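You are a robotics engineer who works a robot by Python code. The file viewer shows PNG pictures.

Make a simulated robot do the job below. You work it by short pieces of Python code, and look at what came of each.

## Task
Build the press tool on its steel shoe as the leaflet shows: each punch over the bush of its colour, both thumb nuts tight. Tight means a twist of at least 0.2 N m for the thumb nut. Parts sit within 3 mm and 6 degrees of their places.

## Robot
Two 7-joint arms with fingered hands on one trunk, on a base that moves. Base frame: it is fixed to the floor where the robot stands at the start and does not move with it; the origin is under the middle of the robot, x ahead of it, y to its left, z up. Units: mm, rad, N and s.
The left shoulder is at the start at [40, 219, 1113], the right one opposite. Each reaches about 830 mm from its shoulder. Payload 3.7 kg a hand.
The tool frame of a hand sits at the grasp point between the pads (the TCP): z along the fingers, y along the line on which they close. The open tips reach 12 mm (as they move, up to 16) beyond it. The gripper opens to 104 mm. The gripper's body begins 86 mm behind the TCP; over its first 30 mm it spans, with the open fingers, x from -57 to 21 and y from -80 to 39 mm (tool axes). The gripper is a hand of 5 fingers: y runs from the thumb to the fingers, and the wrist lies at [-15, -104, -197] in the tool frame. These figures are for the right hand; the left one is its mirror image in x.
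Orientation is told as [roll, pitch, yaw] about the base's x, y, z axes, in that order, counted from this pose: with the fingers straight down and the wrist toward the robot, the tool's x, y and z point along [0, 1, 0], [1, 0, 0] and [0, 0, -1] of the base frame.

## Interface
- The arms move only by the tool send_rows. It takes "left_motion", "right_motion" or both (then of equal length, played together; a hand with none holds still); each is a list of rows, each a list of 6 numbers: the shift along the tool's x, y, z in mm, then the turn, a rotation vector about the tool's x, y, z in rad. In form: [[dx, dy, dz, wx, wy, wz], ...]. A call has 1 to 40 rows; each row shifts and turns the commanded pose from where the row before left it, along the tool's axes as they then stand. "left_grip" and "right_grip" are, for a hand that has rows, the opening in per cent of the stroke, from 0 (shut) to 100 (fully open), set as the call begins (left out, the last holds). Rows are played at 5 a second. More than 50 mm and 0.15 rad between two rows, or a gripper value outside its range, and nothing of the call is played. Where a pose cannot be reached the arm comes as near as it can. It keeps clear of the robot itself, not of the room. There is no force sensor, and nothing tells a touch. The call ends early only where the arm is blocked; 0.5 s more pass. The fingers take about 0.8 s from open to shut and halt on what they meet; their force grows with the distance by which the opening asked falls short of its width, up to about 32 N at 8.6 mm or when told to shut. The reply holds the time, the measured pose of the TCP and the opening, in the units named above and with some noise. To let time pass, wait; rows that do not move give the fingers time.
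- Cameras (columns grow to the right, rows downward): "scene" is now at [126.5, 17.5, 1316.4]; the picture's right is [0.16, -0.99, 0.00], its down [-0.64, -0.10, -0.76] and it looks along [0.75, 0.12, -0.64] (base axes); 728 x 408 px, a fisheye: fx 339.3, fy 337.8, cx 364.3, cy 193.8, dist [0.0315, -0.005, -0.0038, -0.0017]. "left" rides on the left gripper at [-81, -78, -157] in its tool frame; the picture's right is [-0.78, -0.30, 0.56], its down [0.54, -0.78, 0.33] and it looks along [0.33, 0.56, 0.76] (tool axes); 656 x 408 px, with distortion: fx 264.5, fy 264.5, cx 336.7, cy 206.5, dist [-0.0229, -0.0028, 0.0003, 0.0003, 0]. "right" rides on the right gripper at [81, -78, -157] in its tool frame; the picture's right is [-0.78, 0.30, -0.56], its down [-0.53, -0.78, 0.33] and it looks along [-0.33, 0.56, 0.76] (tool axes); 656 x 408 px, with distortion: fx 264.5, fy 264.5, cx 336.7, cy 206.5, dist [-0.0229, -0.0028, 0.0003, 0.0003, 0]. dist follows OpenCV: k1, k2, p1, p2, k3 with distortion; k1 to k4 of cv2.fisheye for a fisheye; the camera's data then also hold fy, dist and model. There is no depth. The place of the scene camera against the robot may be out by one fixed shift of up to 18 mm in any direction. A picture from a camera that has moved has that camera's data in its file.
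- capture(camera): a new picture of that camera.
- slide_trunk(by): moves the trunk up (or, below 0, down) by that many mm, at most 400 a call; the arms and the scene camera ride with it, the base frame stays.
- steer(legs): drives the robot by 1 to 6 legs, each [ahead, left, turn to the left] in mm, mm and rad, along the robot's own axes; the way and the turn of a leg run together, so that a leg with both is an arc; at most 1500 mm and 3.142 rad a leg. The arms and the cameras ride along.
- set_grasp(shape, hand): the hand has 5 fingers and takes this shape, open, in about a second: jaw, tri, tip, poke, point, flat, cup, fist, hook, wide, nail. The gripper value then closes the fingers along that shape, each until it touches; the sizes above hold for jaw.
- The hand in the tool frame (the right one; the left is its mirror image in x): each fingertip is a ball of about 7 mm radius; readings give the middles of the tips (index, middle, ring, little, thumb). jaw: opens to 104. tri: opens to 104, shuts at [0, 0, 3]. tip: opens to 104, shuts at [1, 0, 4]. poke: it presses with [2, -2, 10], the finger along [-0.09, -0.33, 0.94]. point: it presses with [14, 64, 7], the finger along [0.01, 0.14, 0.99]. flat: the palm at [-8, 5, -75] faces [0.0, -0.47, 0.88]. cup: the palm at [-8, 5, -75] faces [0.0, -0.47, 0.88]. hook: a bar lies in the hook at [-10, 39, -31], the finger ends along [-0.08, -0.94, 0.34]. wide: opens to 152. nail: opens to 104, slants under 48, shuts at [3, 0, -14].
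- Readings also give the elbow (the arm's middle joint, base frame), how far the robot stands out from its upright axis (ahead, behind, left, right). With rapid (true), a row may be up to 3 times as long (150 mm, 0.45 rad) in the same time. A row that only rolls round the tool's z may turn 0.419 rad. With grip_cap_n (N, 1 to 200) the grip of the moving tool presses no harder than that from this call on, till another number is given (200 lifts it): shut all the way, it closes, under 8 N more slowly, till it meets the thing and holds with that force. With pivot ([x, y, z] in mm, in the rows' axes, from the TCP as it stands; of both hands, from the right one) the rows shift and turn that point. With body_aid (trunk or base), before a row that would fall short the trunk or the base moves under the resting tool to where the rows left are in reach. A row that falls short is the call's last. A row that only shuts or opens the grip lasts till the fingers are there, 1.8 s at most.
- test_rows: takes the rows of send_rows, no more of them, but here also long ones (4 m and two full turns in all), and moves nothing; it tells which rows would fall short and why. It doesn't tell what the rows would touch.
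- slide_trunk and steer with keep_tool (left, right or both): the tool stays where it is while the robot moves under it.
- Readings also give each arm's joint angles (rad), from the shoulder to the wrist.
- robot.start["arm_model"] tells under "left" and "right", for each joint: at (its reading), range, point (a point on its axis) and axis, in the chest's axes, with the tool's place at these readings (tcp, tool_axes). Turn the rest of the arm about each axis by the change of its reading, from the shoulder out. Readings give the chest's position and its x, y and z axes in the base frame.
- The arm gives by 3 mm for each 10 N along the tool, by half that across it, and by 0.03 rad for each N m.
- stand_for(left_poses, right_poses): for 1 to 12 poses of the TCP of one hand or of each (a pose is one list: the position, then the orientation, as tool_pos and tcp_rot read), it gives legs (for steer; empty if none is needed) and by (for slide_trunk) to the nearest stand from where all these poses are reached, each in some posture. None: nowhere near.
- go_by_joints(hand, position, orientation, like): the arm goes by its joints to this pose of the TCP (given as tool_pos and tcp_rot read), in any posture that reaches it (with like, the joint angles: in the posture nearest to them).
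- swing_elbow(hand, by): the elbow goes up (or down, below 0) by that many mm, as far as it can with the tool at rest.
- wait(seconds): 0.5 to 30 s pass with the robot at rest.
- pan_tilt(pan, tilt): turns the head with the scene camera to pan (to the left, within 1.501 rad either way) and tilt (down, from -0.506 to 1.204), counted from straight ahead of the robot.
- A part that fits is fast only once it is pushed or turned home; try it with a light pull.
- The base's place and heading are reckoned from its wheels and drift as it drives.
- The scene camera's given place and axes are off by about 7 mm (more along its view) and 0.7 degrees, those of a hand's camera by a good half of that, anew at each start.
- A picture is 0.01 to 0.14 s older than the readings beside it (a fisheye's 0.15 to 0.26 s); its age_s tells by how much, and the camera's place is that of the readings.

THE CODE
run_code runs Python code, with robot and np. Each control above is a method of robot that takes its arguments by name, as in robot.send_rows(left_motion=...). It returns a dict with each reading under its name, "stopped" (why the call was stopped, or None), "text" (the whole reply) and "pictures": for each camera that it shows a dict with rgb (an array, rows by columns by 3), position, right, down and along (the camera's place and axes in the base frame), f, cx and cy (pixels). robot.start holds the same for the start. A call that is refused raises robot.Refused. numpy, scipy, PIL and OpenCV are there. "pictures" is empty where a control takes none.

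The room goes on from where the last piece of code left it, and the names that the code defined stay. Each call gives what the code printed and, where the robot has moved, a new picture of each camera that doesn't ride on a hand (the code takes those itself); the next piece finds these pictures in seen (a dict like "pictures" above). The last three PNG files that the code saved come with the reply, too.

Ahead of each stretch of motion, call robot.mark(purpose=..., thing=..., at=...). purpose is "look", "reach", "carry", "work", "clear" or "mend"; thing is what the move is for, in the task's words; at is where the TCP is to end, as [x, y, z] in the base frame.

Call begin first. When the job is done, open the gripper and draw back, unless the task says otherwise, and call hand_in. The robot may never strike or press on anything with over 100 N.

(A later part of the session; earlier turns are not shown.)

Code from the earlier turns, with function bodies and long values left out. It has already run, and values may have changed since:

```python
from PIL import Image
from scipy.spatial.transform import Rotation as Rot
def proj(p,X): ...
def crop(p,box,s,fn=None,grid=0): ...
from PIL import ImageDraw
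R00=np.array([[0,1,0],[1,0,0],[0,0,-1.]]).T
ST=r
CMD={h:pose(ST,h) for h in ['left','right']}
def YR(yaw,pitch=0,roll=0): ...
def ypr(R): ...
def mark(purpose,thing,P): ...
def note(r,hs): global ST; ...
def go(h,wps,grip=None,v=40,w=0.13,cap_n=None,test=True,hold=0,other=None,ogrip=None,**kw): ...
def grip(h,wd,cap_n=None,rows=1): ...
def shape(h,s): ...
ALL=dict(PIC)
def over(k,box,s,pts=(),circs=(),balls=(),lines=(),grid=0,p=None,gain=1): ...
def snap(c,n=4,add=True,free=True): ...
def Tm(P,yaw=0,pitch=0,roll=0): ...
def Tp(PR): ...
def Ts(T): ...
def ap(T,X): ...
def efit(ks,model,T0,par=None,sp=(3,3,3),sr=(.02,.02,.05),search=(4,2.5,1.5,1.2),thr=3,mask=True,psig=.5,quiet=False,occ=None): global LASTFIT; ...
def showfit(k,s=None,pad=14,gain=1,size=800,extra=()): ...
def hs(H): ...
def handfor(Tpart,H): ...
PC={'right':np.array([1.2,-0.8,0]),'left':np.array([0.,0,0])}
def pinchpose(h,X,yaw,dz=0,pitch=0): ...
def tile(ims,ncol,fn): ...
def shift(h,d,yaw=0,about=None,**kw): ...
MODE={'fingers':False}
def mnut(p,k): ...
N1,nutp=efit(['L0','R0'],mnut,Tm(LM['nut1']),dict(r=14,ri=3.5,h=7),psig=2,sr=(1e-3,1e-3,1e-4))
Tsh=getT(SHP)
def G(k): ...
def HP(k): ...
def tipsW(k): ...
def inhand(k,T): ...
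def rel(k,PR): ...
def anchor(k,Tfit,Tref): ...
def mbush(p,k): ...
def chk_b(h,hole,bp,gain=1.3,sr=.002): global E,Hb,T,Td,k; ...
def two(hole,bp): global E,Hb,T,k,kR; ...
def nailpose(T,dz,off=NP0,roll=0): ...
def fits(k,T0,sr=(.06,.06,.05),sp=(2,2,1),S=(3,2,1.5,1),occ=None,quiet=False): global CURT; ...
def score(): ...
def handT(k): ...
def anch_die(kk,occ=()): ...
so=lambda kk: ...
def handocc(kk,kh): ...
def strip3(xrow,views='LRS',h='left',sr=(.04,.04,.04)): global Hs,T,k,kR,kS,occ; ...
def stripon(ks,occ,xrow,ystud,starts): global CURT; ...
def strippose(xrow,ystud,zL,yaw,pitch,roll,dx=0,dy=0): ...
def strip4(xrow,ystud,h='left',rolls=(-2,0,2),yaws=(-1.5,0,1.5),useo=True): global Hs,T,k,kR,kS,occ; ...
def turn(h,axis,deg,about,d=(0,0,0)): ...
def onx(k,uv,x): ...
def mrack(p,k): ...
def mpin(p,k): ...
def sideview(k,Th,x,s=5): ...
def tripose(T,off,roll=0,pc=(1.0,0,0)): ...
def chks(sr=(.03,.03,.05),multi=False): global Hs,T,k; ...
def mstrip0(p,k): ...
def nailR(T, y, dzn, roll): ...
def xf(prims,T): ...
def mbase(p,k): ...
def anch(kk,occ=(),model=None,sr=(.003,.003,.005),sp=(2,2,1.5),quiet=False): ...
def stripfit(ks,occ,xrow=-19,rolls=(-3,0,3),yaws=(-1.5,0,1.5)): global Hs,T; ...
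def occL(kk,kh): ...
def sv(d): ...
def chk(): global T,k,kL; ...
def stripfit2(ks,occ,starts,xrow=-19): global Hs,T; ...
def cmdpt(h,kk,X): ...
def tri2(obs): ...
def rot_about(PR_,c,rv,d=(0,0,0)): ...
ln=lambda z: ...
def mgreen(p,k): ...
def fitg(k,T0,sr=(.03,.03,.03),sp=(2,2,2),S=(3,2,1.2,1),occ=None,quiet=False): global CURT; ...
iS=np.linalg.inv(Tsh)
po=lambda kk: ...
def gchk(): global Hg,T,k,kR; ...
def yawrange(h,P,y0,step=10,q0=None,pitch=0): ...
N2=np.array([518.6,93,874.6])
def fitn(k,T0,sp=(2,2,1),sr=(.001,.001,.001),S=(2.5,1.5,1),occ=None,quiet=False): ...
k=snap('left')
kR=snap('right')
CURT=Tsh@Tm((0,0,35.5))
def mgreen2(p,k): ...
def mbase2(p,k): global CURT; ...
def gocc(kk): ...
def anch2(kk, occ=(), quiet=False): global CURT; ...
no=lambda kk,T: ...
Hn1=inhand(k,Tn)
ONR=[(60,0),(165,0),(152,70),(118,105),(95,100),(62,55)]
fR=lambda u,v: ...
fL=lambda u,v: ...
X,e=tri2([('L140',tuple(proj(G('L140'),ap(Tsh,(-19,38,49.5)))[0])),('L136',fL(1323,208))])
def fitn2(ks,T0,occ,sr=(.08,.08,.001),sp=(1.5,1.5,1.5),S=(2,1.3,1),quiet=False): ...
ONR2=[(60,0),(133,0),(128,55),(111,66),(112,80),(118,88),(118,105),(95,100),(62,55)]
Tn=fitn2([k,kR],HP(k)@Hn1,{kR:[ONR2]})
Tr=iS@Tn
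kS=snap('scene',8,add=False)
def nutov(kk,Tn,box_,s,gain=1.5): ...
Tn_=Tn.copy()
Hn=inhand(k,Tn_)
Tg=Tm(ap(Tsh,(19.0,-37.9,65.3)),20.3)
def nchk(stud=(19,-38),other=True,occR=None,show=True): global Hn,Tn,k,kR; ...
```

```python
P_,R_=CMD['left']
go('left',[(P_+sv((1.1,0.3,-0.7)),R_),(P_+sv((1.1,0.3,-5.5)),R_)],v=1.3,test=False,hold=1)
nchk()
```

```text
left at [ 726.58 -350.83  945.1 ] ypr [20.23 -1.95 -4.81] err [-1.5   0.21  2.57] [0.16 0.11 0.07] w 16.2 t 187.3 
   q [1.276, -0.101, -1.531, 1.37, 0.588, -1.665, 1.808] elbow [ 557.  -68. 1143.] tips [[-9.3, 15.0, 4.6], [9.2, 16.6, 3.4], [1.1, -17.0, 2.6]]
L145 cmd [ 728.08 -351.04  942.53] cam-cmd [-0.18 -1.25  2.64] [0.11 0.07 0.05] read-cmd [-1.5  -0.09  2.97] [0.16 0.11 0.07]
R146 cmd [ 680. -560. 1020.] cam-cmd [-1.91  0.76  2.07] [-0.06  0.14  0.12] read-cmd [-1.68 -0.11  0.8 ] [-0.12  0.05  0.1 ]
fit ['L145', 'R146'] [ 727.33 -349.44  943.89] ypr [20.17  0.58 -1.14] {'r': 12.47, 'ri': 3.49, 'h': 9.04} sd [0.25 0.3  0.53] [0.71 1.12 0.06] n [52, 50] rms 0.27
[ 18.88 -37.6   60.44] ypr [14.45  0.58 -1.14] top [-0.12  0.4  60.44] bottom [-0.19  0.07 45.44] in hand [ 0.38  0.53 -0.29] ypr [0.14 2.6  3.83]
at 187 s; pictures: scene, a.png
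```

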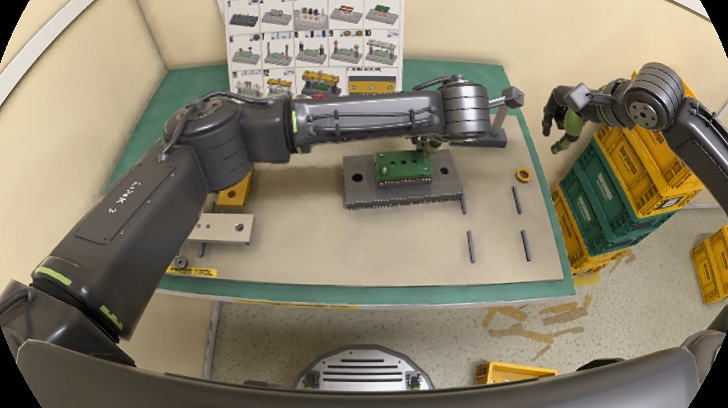

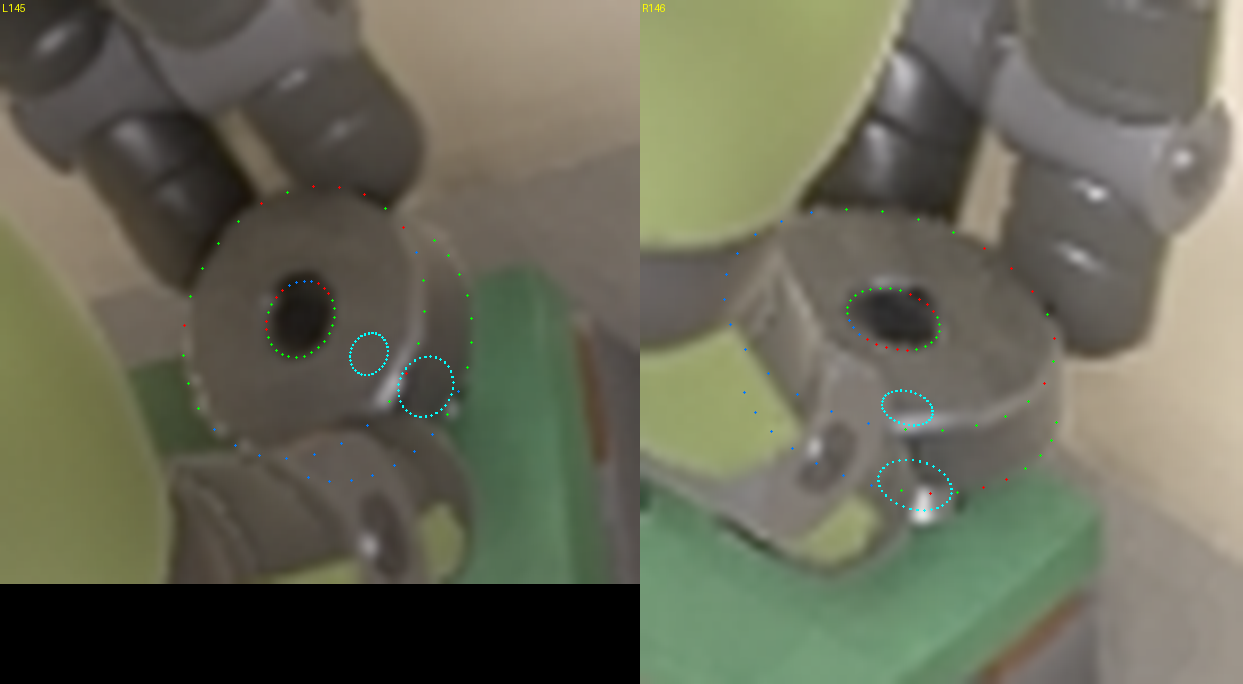

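```python
mark('work','thumb nut',ap(Tsh,(19,-38,56)))
shift('left',sv((0,-0.2,-2.5)),v=1.3,hold=1)
nchk()
```

```text
left at [ 725.75 -351.57  942.  ] ypr [20.23 -1.95 -4.81] err [-2.36 -0.33  1.97] [0.16 0.11 0.07] w 16.4 t 188.1 
   q [1.272, -0.103, -1.532, 1.367, 0.583, -1.66, 1.81] elbow [ 557.  -67. 1138.] tips [[-9.3, 15.0, 4.6], [9.2, 16.6, 3.4], [-0.5, -17.2, 3.0]]
   wanted [ 0.02 -0.2  -2.5 ] read [-0.84 -0.74 -3.1 ]
L147 cmd [ 728.1  -351.24  940.03] cam-cmd [-0.32 -1.6   2.98] [0.03 0.01 0.02] read-cmd [-2.36 -0.63  2.37] [0.16 0.11 0.07]
R148 cmd [ 680. -560. 1020.] cam-cmd [-1.85  0.85  2.07] [-0.06  0.14  0.12] read-cmd [-1.65 -0.02  0.8 ] [-0.12  0.05  0.1 ]
fit ['L147', 'R148'] [ 727.39 -349.14  940.74] ypr [20.12 -0.36 -1.43] {'r': 12.47, 'ri': 3.49, 'h': 9.04} sd [0.25 0.29 0.52] [0.77 1.14 0.06] n [51, 44] rms 0.25
[ 18.98 -37.31  57.29] ypr [14.39 -0.36 -1.43] top [-0.02  0.69 57.29] bottom [ 0.16  0.35 42.29] in hand [ 0.56  0.92 -0.93] ypr [0.06 1.65 3.57]
at 188 s; pictures: scene, a.png
```

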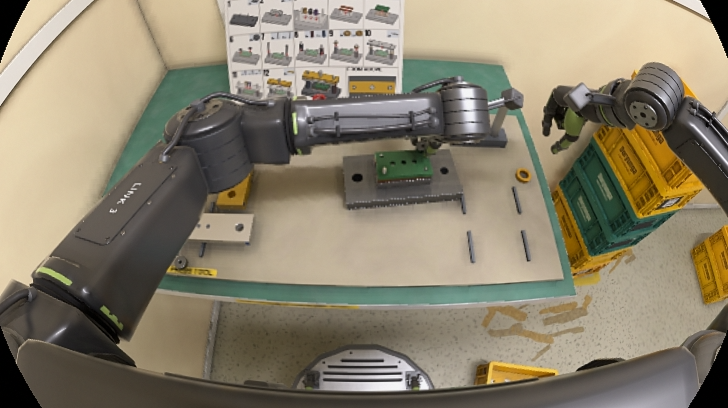

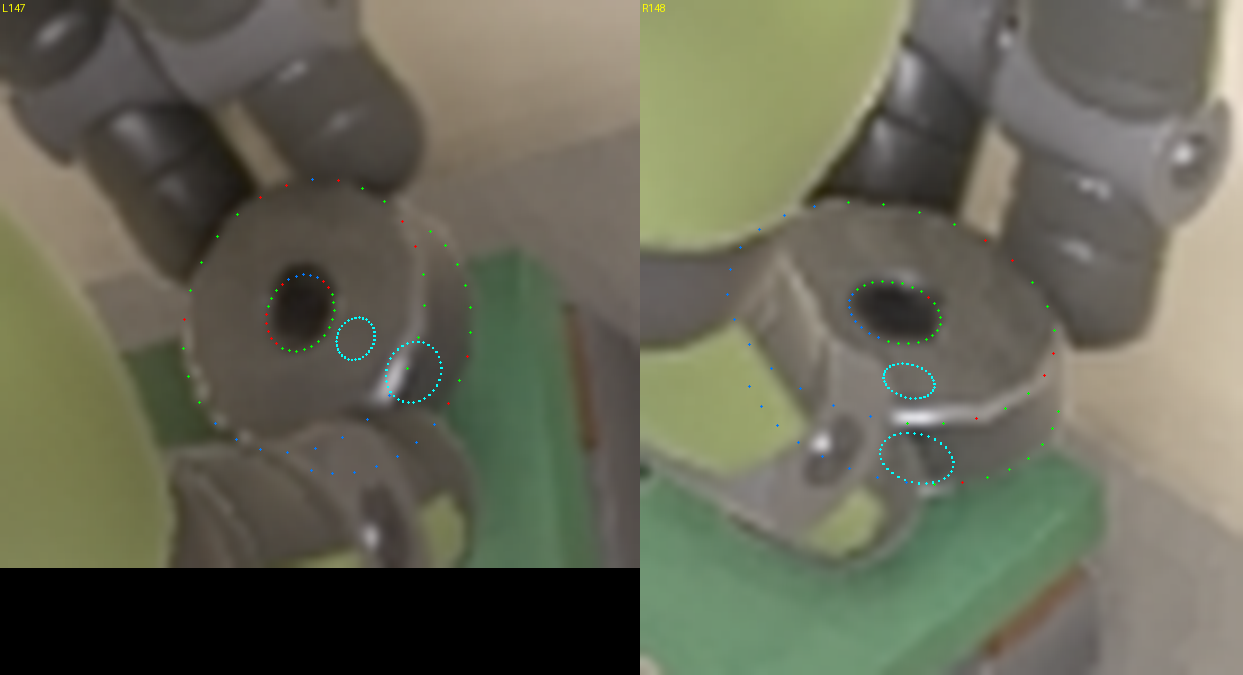

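```python
shift('left',sv((0.2,0.2,-3.5)),v=1.3,hold=1)
nchk()
```

```text
left at [ 727.17 -352.58  938.2 ] ypr [20.23 -1.95 -4.81] err [-1.11 -1.56  1.67] [0.16 0.11 0.07] w 17.3 t 189.1 
   q [1.265, -0.105, -1.538, 1.358, 0.578, -1.653, 1.81] elbow [ 559.  -66. 1141.] tips [[-9.3, 15.0, 4.6], [8.8, 16.3, 2.7], [-0.5, -17.2, 3.0]]
   wanted [ 0.18  0.22 -3.5 ] read [ 1.43 -1.01 -3.8 ]
L149 cmd [ 728.28 -351.02  936.53] cam-cmd [-1.45 -0.32  2.73] [0.08 0.05 0.12] read-cmd [-1.11 -1.86  2.07] [0.16 0.11 0.07]
R150 cmd [ 680. -560. 1020.] cam-cmd [-1.93  0.88  2.19] [-0.06  0.13  0.12] read-cmd [-1.74  0.02  0.9 ] [-0.12  0.05  0.1 ]
fit ['L149', 'R150'] [ 727.8  -349.73  937.34] ypr [20.13 -1.4  -0.76] {'r': 12.47, 'ri': 3.49, 'h': 9.04} sd [0.28 0.31 0.58] [0.87 1.24 0.06] n [55, 44] rms 0.26
[ 19.32 -37.93  53.89] ypr [14.41 -1.4  -0.76] top [ 0.32  0.07 53.89] bottom [ 0.73 -0.04 38.89] in hand [ 0.85  0.41 -0.69] ypr [-0.05  0.58  4.27]
at 189 s; pictures: scene, a.png
```

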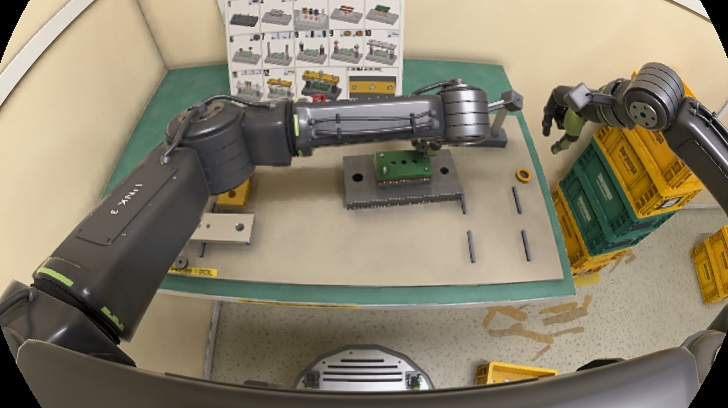

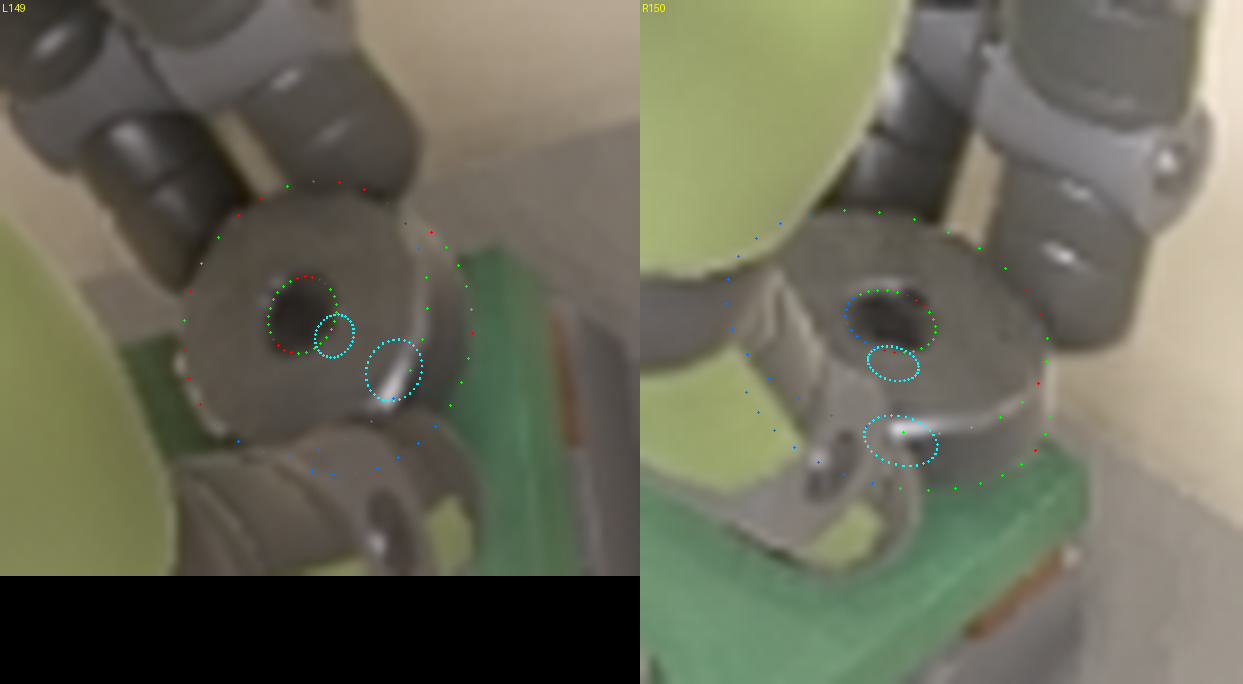

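```python
shift('left',sv((-0.2,0.1,-3.0)),v=1.3,hold=1)
nchk()
```

```text
left at [ 727.08 -352.54  937.8 ] ypr [20.17 -2.12 -4.93] err [-0.99 -1.6   4.27] [ 0.11 -0.09  0.01] w 16.2 t 190.0 
   q [1.264, -0.105, -1.538, 1.358, 0.574, -1.651, 1.812] elbow [ 556.  -68. 1138.] tips [[-9.3, 15.0, 4.6], [8.0, 15.7, 3.9], [-1.1, -17.0, 3.1]]
   wanted [-0.21  0.08 -3.  ] read [-0.09  0.04 -0.4 ]
L151 cmd [ 728.07 -350.94  933.53] cam-cmd [-0.71 -1.25  4.59] [ 0.   -0.26  0.11] read-cmd [-0.99 -1.9   4.67] [ 0.11 -0.09  0.01]
R152 cmd [ 680. -560. 1020.] cam-cmd [-2.29  0.94  2.21] [-0.06  0.12  0.12] read-cmd [-2.02  0.13  1.  ] [-0.12  0.05  0.1 ]
fit ['L151', 'R152'] [ 728.15 -349.88  937.3 ] ypr [20.09 -1.53 -0.54] {'r': 12.47, 'ri': 3.49, 'h': 9.04} sd [0.27 0.3  0.57] [0.79 1.14 0.06] n [52, 46] rms 0.24
[ 19.65 -38.12  53.85] ypr [14.37 -1.53 -0.54] top [ 0.65 -0.12 53.85] bottom [ 1.07 -0.16 38.86] in hand [ 1.39 -0.01 -0.37] ypr [-0.05  0.64  4.59]
at 190 s; pictures: scene, a.png
```

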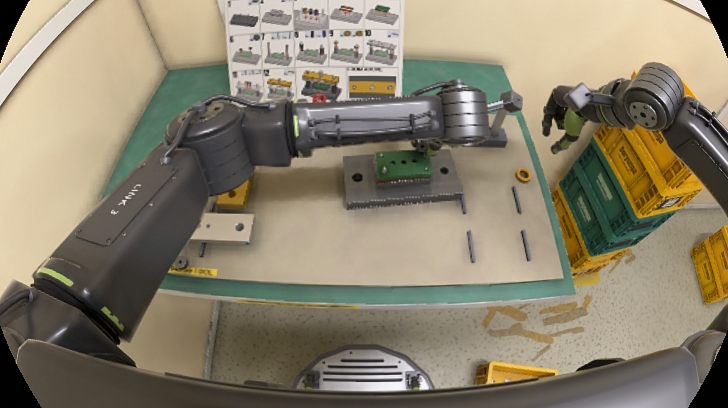

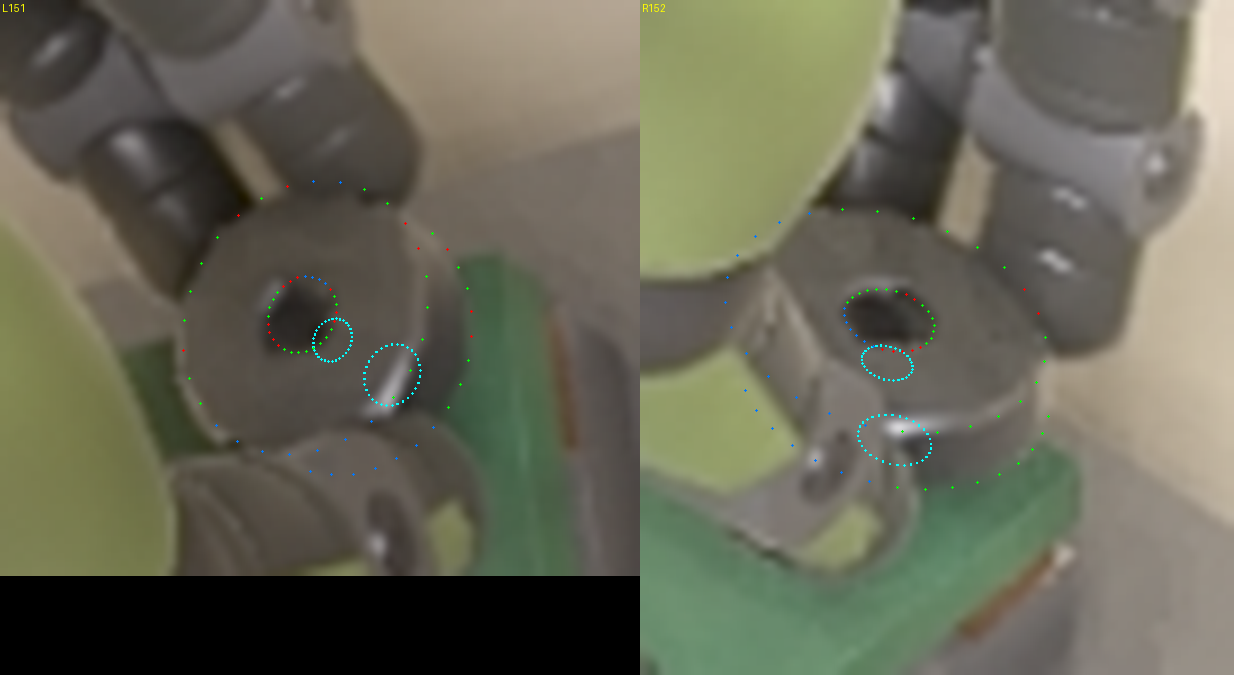

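```python
def stroke(h,c,deg,dz,level=0.0,n=None):
    P_,R_=CMD[h]; n=n or max(2,int(abs(deg)//25)); wps=[]
    y0=ypr(R_)[0]; tilt=Rot.from_matrix(YR(y0)@R_.T).as_rotvec()
    for i in range(1,n+1):
        f=i/n; Rm=Rot.from_euler('z',deg*f,degrees=True).as_matrix()@Rot.from_rotvec(tilt*level*f).as_matrix()
        wps.append((c+Rm@(P_-c)+[0,0,dz*f],Rm@R_))
    return wps
c=cmdpt('left',k,ap(Tsh,(19.1,-38,49.5)))
wps=stroke('left',c,-130,0.0,level=1.0)
wps=[(p+[0,0,1.0],r) for p,r in wps]
go('left',wps,w=.14,test=2)
```

```text
every row is in reach
left fingertips at the last pose, as now bent (base frame): [[797.0, -68.0, 932.0], [815.0, -68.0, 932.0], [830.0, -47.0, 1002.0], [842.0, -46.0, 1007.0], [803.0, -35.0, 933.0]]
at 190 s; pictures: scene
```

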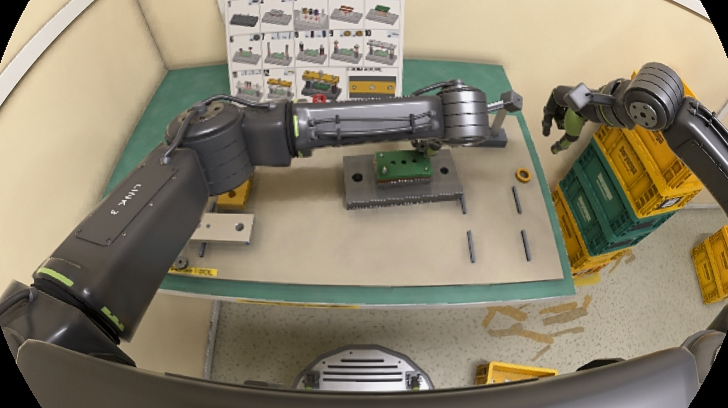

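```python
k0=k
go('left',wps,w=.14,test=False,hold=1)
print(ST['left_fingertips'])
k=snap('left'); kR=snap('right')
tile([crop(ALL[k0],(310,190,390,280),8),crop(ALL[k],(310,190,390,280),8),over(kR,(40,20,200,160),5,gain=1.3),Image.fromarray(ALL[k]['rgb'])],3,'a.png')
```

```text
left at [ 726.59 -350.29  938.3 ] ypr [-110.18    0.     -0.06] err [-1.89 -0.78  3.78] [ 0.02  0.05 -0.34] w 16.9 t 194.2 
   q [1.328, -0.045, -1.428, 0.806, 1.888, -1.232, -1.203] elbow [ 563.  -47. 1160.] tips [[-9.3, 15.0, 4.6], [8.0, 15.7, 3.9], [-1.1, -17.0, 3.1]]
[[-9.3, 15.0, 4.6], [8.0, 15.7, 3.9], [24.6, -4.1, -66.2], [37.4, -5.6, -71.3], [-1.1, -17.0, 3.1]]
L153 cmd [ 728.47 -349.52  934.52] cam-cmd [-1.88 -2.77  1.85] [-0.12  0.16 -0.19] read-cmd [-1.89 -1.08  4.18] [ 0.02  0.05 -0.34]
R154 cmd [ 680. -560. 1020.] cam-cmd [-1.93  0.68  1.97] [-0.05  0.14  0.12] read-cmd [-1.72 -0.21  0.7 ] [-0.12  0.05  0.1 ]
at 194 s; pictures: scene, a.png
```

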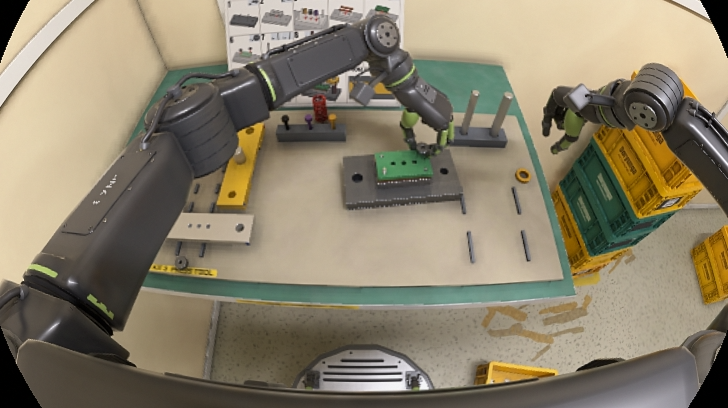

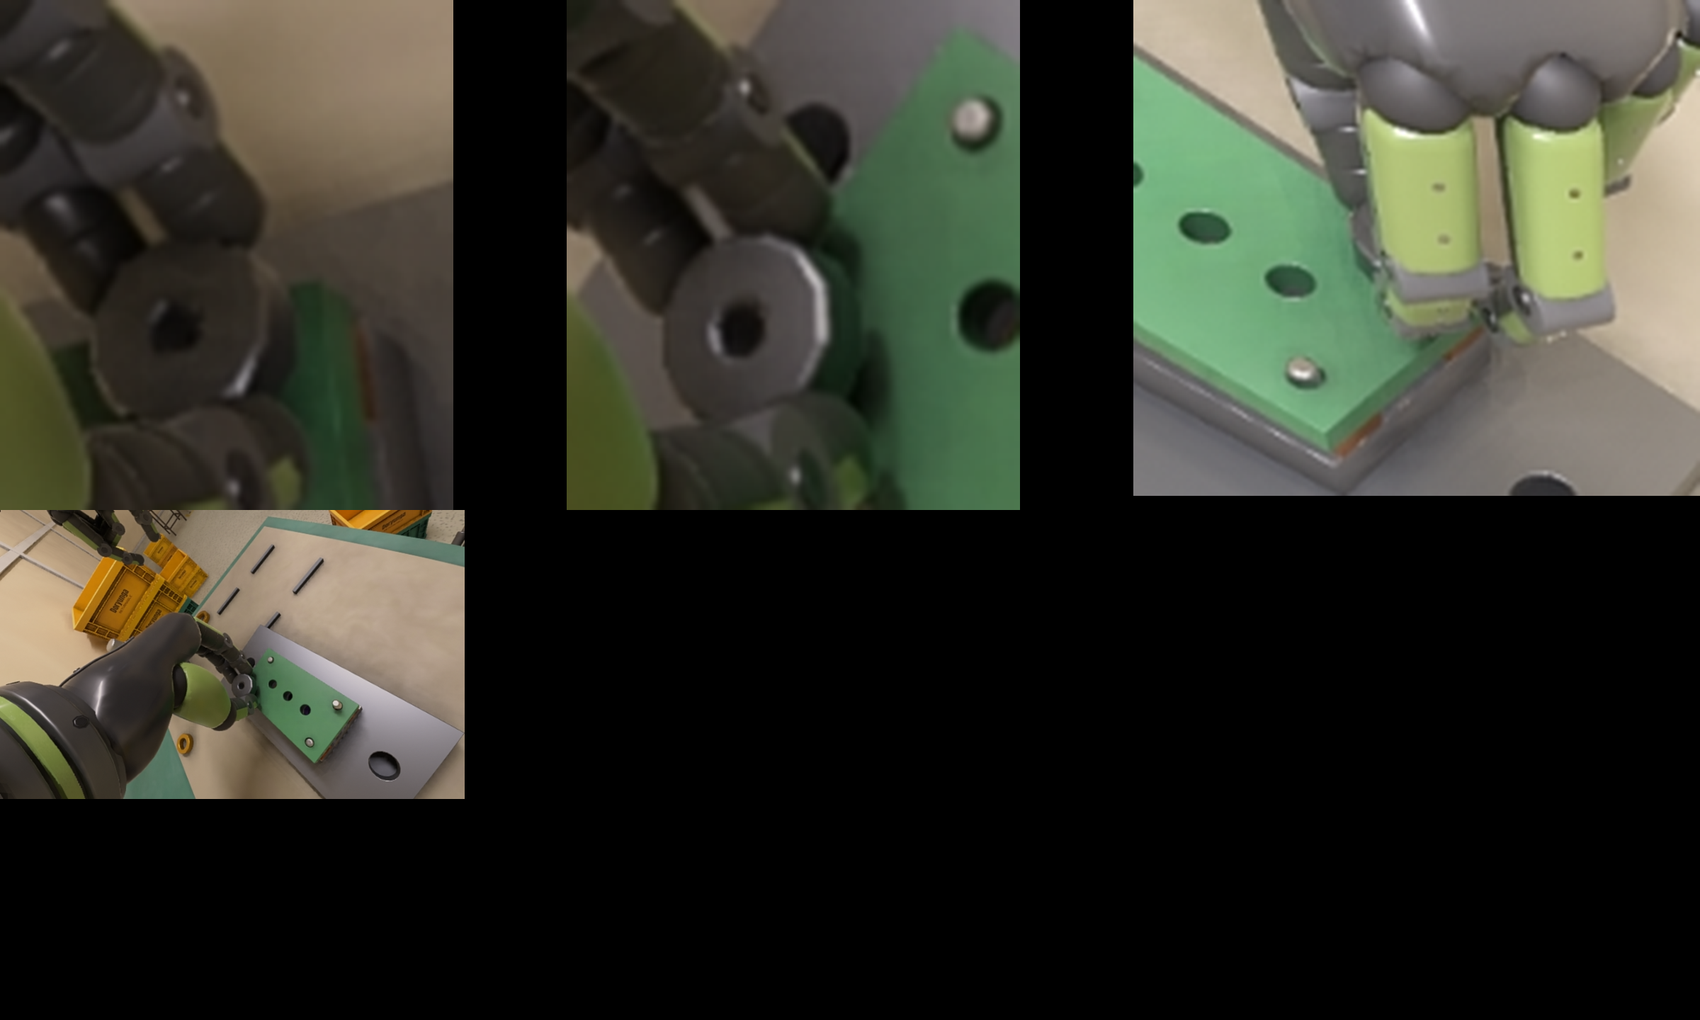

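```python
def mnut12(p,k):
    R_=p['R']; V=[(R_*np.cos(a),R_*np.sin(a)) for a in np.arange(13)*np.pi/6]
    cp=ap(np.linalg.inv(CURT),G(k)['position']); m=[('c',(0,0,0),p['ri'])]
    for a,b in zip(V[:-1],V[1:]):
        a=np.array(a);b=np.array(b); A=a+(b-a)*.12; B=a+(b-a)*.88
        m.append(('l',(*A,0),(*B,0),5))
        mid=(a+b)/2
        if mid@cp[:2]/np.linalg.norm(mid)/np.linalg.norm(cp[:2])>.45: m.append(('l',(*A,-p['h']),(*B,-p['h']),5))
    return m
n12=dict(R=12.75,ri=3.3,h=9.0)
def nut12(ks,stud,z0,occ=None,lat=.25,fing=False,psig=.02,show=True):
    global CURT
    best=[]
    MODE['fingers']=fing
    for yw in (0,6,12,18,24):
        CURT=Tsh@Tm((*stud,z0),yw)
        T1,pa=efit(ks,mnut12,CURT,n12,psig=psig,sp=(lat,lat,2),sr=(.01,.01,.08),search=(2,1.3,1),occ=occ,quiet=True); best.append((score(),T1,pa))
    best.sort(key=lambda a:-a[0]); CURT=best[0][1]
    T1,pa=efit(ks,mnut12,CURT,n12,psig=psig,sp=(.05,.05,.3),sr=(.003,.003,.03),search=(1,),occ=occ,quiet=True); MODE['fingers']=False
    Tr=iS@T1; yw=np.degrees(np.arctan2(Tr[1,0],Tr[0,0]))%30
    print(ks,'score',[round(b[0]) for b in best],'top',np.round(Tr[:3,3]-[*stud,0],2),'yaw mod 30: %.1f'%yw,[round(np.degrees(np.arctan2((iS@b[1])[1,0],(iS@b[1])[0,0]))%30,1) for b in best],{a:round(b,2) for a,b in pa.items()} if psig>.1 else '')
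    return T1
Tn=HP(k)@Hn; anch2(k,[no(k,Tn)])
ims=[]
for kk in ('L149','L151',k):
    T1=nut12(kk,(19,-38),53.5,psig=.3); ims.append(showfit(kk,size=560,gain=1.8,pad=10))
tile(ims,3,'a.png')
```

```text
fit ['L153'] [ 704.93 -315.91  881.8 ] ypr [ 5.86 -0.2  -0.16] {} sd [0.05 0.04 0.12] [0.07 0.09 0.04] n [238] rms 0.22
L149 score [41, 40, 40, 38, 37] top [-0.18  0.17 54.44] yaw mod 30: 8.5 [np.float64(8.7), np.float64(11.3), np.float64(6.5), np.float64(3.8), np.float64(27.3)] {'R': np.float64(12.88), 'ri': np.float64(3.43), 'h': np.float64(8.92)}
L151 score [45, 44, 44, 42, 39] top [-0.21  0.2  54.42] yaw mod 30: 10.7 [np.float64(11.6), np.float64(7.4), np.float64(9.2), np.float64(3.9), np.float64(28.1)] {'R': np.float64(12.9), 'ri': np.float64(3.27), 'h': np.float64(8.84)}
L153 score [62, 61, 60, 57, 56] top [ 0.12  0.02 54.4 ] yaw mod 30: 27.6 [np.float64(27.3), np.float64(29.1), np.float64(0.9), np.float64(5.3), np.float64(23.5)] {'R': np.float64(12.7), 'ri': np.float64(3.45), 'h': np.float64(9.07)}
at 194 s; pictures: a.png
```

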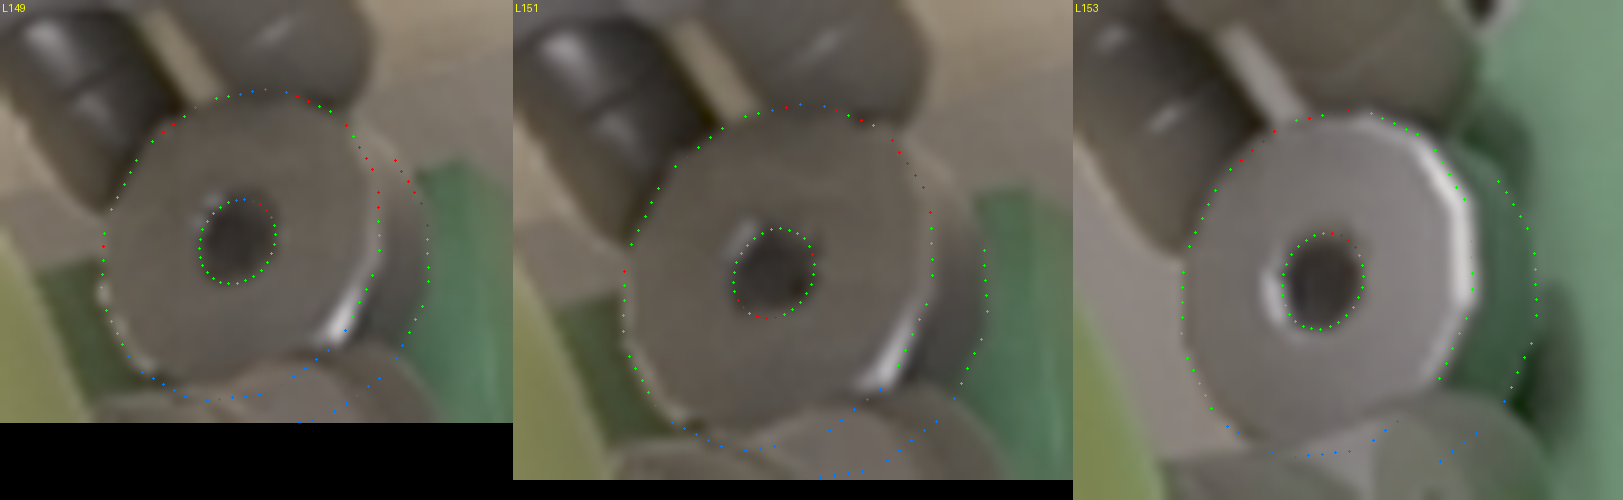

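```python
P_,R_=CMD['left']
mark('clear','thumb nut',P_+[0,0,40])
grip('left',36,rows=1)
shape('right','tri')
tgL=pinchpose('left',N2+[0,0,-1],-70); hovL=(tgL[0]+[1.5,1,16],tgL[1])
tgR=pinchpose('right',ap(Tsh,(19,-38,53.4)),160); hovR=(tgR[0]+[1.0,1,16],tgR[1])
wl=[(P_+[0,0,35],R_),(P_+[-40,80,70],YR(-100)),(hovL[0]+[30,-60,70],YR(-75)),hovL]
PR_,RR_=CMD['right']
wr=[(PR_+[3,15,0],YR(35)),(np.array([695,-480,1015.]),YR(80)),(np.array([715,-400,1000.]),YR(125)),(hovR[0]+[0,-4,18],YR(155)),hovR]
go('right',wr,other=wl,w=.14,test=2)
```

```text
left at [ 727.81 -349.39  935.8 ] ypr [-109.95    0.17   -0.23] err [-0.66  0.13  1.28] [ 0.24  0.16 -0.11] w 35.6 t 195.5 
   q [1.328, -0.044, -1.429, 0.808, 1.887, -1.232, -1.199] elbow [ 563.  -47. 1160.] tips [[-9.6, 25.5, 4.5], [8.3, 24.8, 3.7], [0.0, -26.2, 3.7]]
right at [ 678.75 -560.26 1022.6 ] ypr [ 5.1   0.06 -0.11] err [-1.25 -0.26  2.6 ] [-0.12  0.05  0.1 ] w 101.2 t 196.4 
   q [1.15, 1.349, -1.131, 2.094, 1.1, -1.131, 0.712] elbow [ 342. -760. 1204.] tips [[7.9, 57.6, 3.1], [-9.1, 55.5, 4.0], [0.0, -59.4, 1.3]]
[[7.9, 57.6, 3.1], [-9.1, 55.5, 4.0], [-25.1, -6.4, -55.6], [-36.1, -8.1, -61.6], [0.0, -59.4, 1.3]]
every row is in reach
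left fingertips at the last pose, as now bent (base frame): [[456.0, 257.0, 887.0], [469.0, 269.0, 887.0], [460.0, 303.0, 947.0], [467.0, 311.0, 953.0], [429.0, 300.0, 888.0]]
right fingertips at the last pose, as now bent (base frame): [[748.0, -60.0, 952.0], [749.0, -43.0, 951.0], [812.0, -24.0, 1011.0], [812.0, -12.0, 1017.0], [864.0, -48.0, 953.0]]
at 196 s; pictures: scene
```

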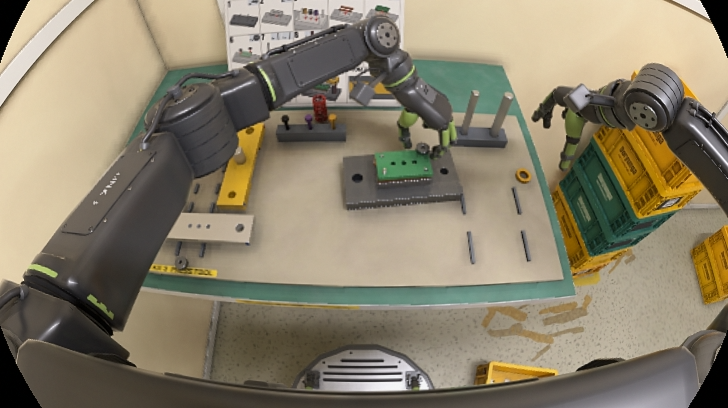

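```python
k=snap('left'); Tn=Tsh@Tm((19,-38,54)); anch2(k,[no(k,Tn)],quiet=True)
T1=nut12(k,(19,-38),54); a1=showfit(k,size=560,gain=1.8,pad=10)
mark('reach','thumb nut',tgR[0])
go('right',wr,other=wl,w=.14,grip=36,test=False,hold=1)
kR=snap('right'); kL=snap('left')
tile([Image.fromarray(ALL[kk]['rgb']).resize((984,612),Image.LANCZOS) for kk in (kL,kR)],2,'a.png')
```

```text
L155 cmd [ 728.47 -349.52  934.52] cam-cmd [-1.53 -0.85  2.46] [ 0.14  0.19 -0.08] read-cmd [-0.69 -0.26  1.78] [ 0.24  0.16 -0.11]
L155 score [56, 55, 54, 51, 50] top [ 0.12 -0.06 54.31] yaw mod 30: 27.9 [np.float64(27.9), np.float64(25.5), np.float64(26.4), np.float64(0.3), np.float64(11.3)] 
right at [ 727.56 -347.88  953.3 ] ypr [159.64  -0.29   0.23] err [-1.35 -0.81  2.75] [-0.12  0.35 -0.36] w 37.6 t 202.0 
   q [1.374, 0.213, -1.398, 0.75, 1.864, -1.92, -2.18] elbow [ 567. -502. 1172.] tips [[7.7, 25.4, 3.9], [-9.0, 24.1, 4.2], [-0.2, -26.4, 2.6]]
left at [522.63  93.1  891.9 ] ypr [-70.19   0.34  -0.11] err [ 1.98 -1.42  2.3 ] [ 0.28  0.22 -0.19] w 35.1 t 202.0 
   q [1.007, 1.621, -1.539, 2.065, 1.986, -0.696, -1.15] elbow [ 265.  303. 1228.] tips [[-9.6, 25.5, 4.5], [8.3, 24.8, 3.7], [0.0, -26.2, 3.7]]
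R156 cmd [ 728.91 -347.07  950.55] cam-cmd [-2.58 -2.26  2.4 ] [-0.12  0.33 -0.44] read-cmd [-1.65 -0.61  0.95] [-0.12  0.35 -0.36]
L157 cmd [520.66  94.52 889.6 ] cam-cmd [ 1.15 -1.65  1.49] [0.1  0.18 0.01] read-cmd [ 1.98 -1.72  2.7 ] [ 0.28  0.22 -0.19]
at 202 s; pictures: scene, a.png
```

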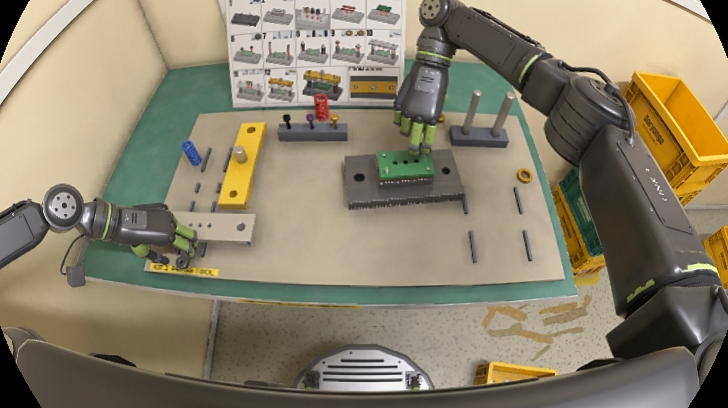

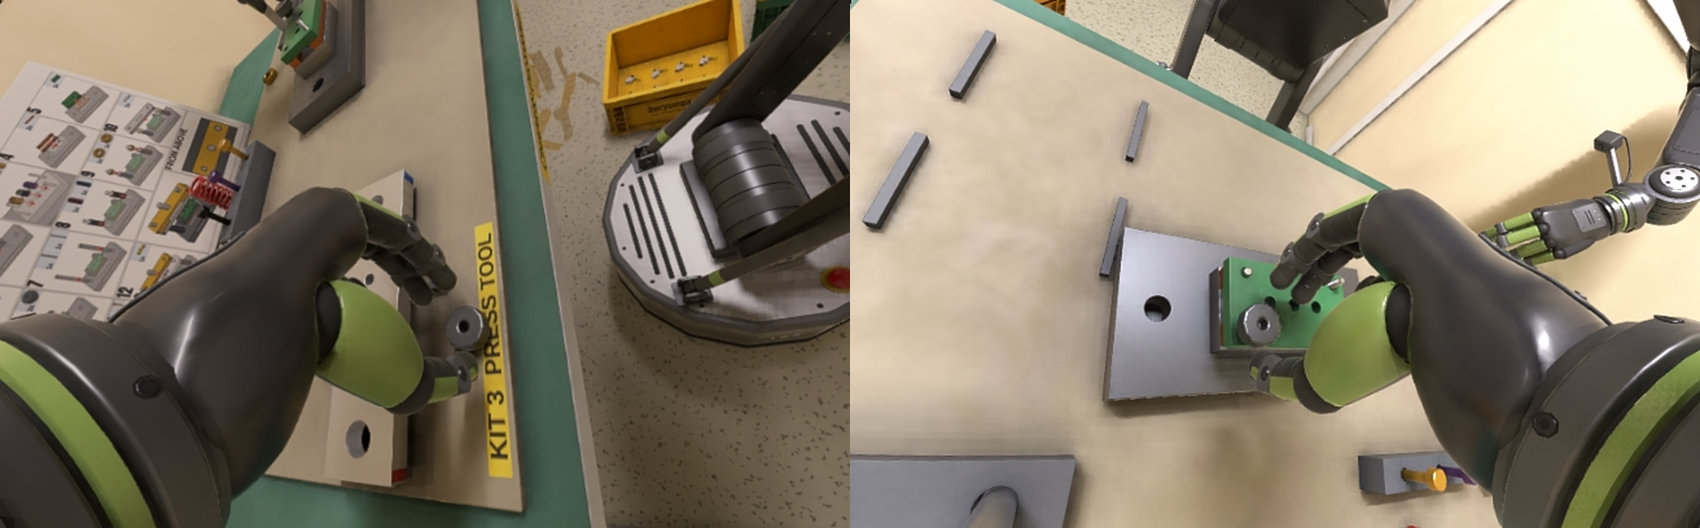

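```python
SFx=(19,-38); SNx=(-19,38)
def nutlook(h,stud,z0,fing=False):
    global k,Tn
    k=snap(h); Tn=Tsh@Tm((*stud,z0)); anch2(k,[no(k,Tn)],quiet=True)
    Tn=nut12(k,stud,z0,fing=fing); Tn0=Tsh@Tm((*stud,(iS@Tn)[2,3]))
    print('stud in hand',np.round((Tp(((0,0,0),R00))@inhand(k,Tn0))[:3,3],2))
    return showfit(k,size=560,gain=1.6,pad=14)
a1=nutlook('right',SFx,54.3)
def nutpose(h,stud,ztop,yaw):
    R=YR(yaw); return ap(Tsh,(*stud,ztop))-(R@R00.T)@(PC[h]+[0.9,0.2*(h=='left'),0.8]),R
cm=rel(k,nutpose('right',SFx,54.3,160))
go('right',[cm],v=4,hold=1)
a2=nutlook('right',SFx,54.3)
tile([a1,a2],2,'a.png')
```

```text
R158 cmd [ 728.91 -347.07  950.55] cam-cmd [-2.58 -2.26  2.4 ] [-0.12  0.33 -0.44] read-cmd [-1.65 -0.61  0.95] [-0.12  0.35 -0.36]
R158 score [71, 69, 69, 65, 59] top [ 0.13 -0.06 54.1 ] yaw mod 30: 27.5 [np.float64(28.2), np.float64(27.4), np.float64(26.3), np.float64(24.9), np.float64(12.2)] 
stud in hand [  0.82   3.88 -14.52]
right at [ 728.52 -350.32  936.  ] ypr [160.5    0.11   0.17] err [ 0.42 -1.35  2.86] [-0.17  0.3  -0.09] w 37.6 t 203.6 
   q [1.347, 0.204, -1.407, 0.731, 1.836, -1.901, -2.22] elbow [ 567. -501. 1169.] tips [[7.7, 25.4, 3.9], [-9.0, 24.1, 4.2], [-0.2, -26.4, 2.6]]
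R159 cmd [ 728.09 -348.96  933.14] cam-cmd [-2.35 -3.06  0.79] [-0.35  0.36 -0.12] read-cmd [ 0.12 -1.15  1.06] [-0.17  0.3  -0.09]
R159 score [70, 70, 69, 67, 56] top [ 0.14 -0.14 54.54] yaw mod 30: 28.0 [np.float64(28.2), np.float64(29.5), np.float64(27.4), np.float64(25.2), np.float64(11.2)] 
stud in hand [1.2  1.65 4.36]
at 204 s; pictures: scene, a.png
```

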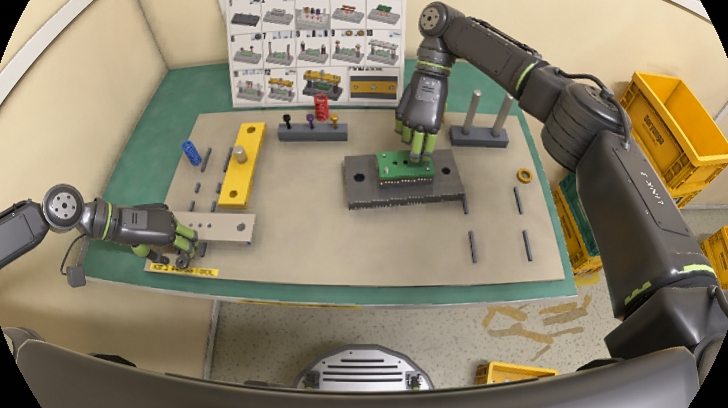

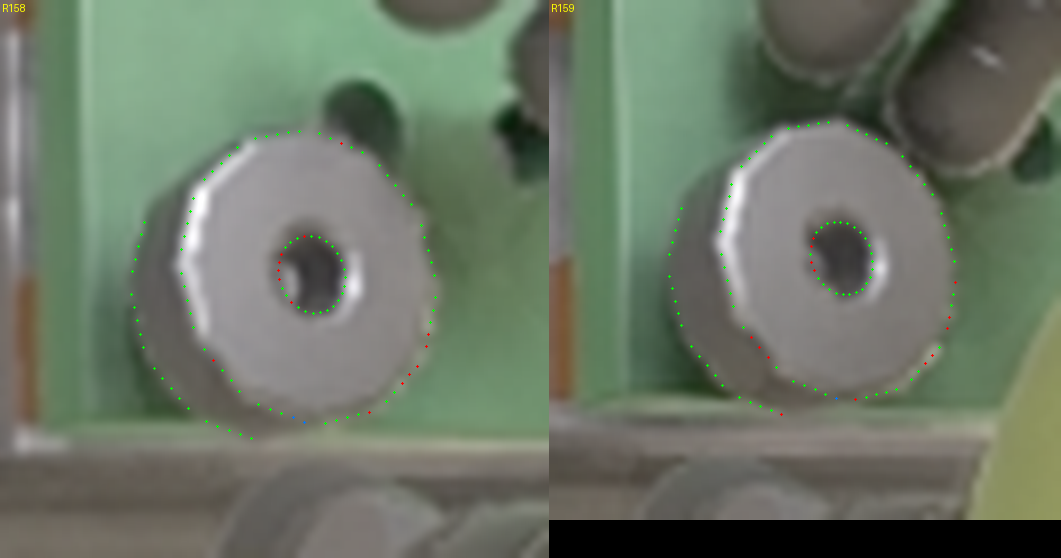

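```python
def rollrows(deg,wmax=0.3):
    a=np.radians(deg); N=int(np.ceil(abs(a)/wmax))+1; wt=np.ones(N); wt[0]=wt[-1]=.5; wt*=a/wt.sum()
    return [[0,0,0,0,0,float(x)] for x in wt]
def roll(h,deg,piv=(0,1.1,0),wmax=.3,grip=None,cap_n=None,pre=0,post=0,test=False):
    # deg>0: clockwise seen from above
    rows=[[0]*6]*pre+rollrows(deg,wmax)+[[0]*6]*post
    a={h+'_motion':rows}
    if test:
        print(robot.test_rows(**a,pivot=list(piv))['text'][:200]); return
    if grip is not None: a[h+'_grip']=float(grip/104*100)
    if cap_n: a['grip_cap_n']=cap_n
    r=robot.send_rows(**a,pivot=[float(x) for x in piv])
    P_,R_=CMD[h]; c=P_+R_@np.array(piv,float); R2=R_@Rot.from_euler('z',deg,degrees=True).as_matrix()
    CMD[h]=(c-R2@np.array(piv,float),R2); note(r,[h]); return r
print(ypr(CMD['right'][1]))
try: roll('right',190,test=True)
except Exception as e: print('ERR',e)
```

```text
[160.59   0.34  -0.09]
every row is in reach
right fingertips at the last pose, as now bent (base frame): [[829.0, -47.0, 933.0], [827.0, -64.0, 933.0], [793.0, -76.0, 992.0], [790.0, -87.0, 999.0], [777.0, -48.0, 934.0]]
at 204 s; pictures: scene
```

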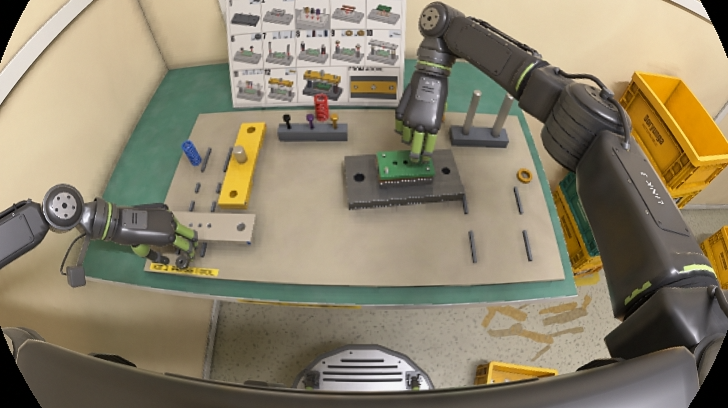

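```python
mark('work','thumb nut',ap(Tsh,(19,-38,52)))
grip('right',0,cap_n=12,rows=2)
print(ST['right_fingertips'])
k0=snap('right')
try:
    roll('right',190,wmax=.22,post=1)
except robot.Refused as e: print('refused',e)
print(ST['right_fingertips'])
a2=nutlook('right',SFx,54,fing=False)
tile([over(k0,(280,190,370,280),7,gain=1.5),over(k,(280,190,370,280),7,gain=1.5),a2],3,'a.png')
```

```text
right at [ 727.37 -349.96  936.5 ] ypr [160.5    0.11   0.17] err [-0.73 -1.    3.36] [-0.17  0.3  -0.09] w 19.0 t 205.1 
   q [1.349, 0.204, -1.407, 0.73, 1.836, -1.901, -2.22] elbow [ 568. -499. 1164.] tips [[7.7, 16.5, 4.1], [-8.3, 14.7, 3.9], [-0.2, -17.8, 2.9]]
[[7.7, 16.5, 4.1], [-8.3, 14.7, 3.9], [-24.7, -7.1, -58.8], [-36.0, -8.8, -65.3], [-0.2, -17.8, 2.9]]
R160 cmd [ 728.09 -348.96  933.14] cam-cmd [-2.17 -0.46  1.13] [-0.32  0.34 -0.03] read-cmd [-1.03 -0.8   1.56] [-0.17  0.3  -0.09]
right at [ 725.56 -350.96  935.6 ] ypr [-29.68  -0.23  -0.11] err [-0.53 -2.9   2.48] [-0.18  0.21 -0.27] w 18.8 t 208.9 
   q [1.115, 0.489, -1.332, 1.829, 0.536, -1.789, 1.677] elbow [ 519. -584. 1110.] tips [[7.8, 16.6, 2.9], [-8.6, 15.0, 3.3], [0.0, -16.6, 2.4]]
[[7.8, 16.6, 2.9], [-8.6, 15.0, 3.3], [-25.5, -3.9, -64.9], [-37.1, -5.3, -70.4], [0.0, -16.6, 2.4]]
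R161 cmd [ 726.1  -348.06  933.12] cam-cmd [-2.16 -3.84  1.2 ] [-0.18  0.1  -0.25] read-cmd [-0.83 -2.7   0.68] [-0.18  0.21 -0.27]
R161 score [55, 50, 48, 45, 45] top [ 0.03  0.18 53.85] yaw mod 30: 22.6 [np.float64(22.7), np.float64(25.0), np.float64(20.8), np.float64(15.9), np.float64(4.5)] 
stud in hand [2.4  1.31 3.02]
at 209 s; pictures: scene, a.png
```

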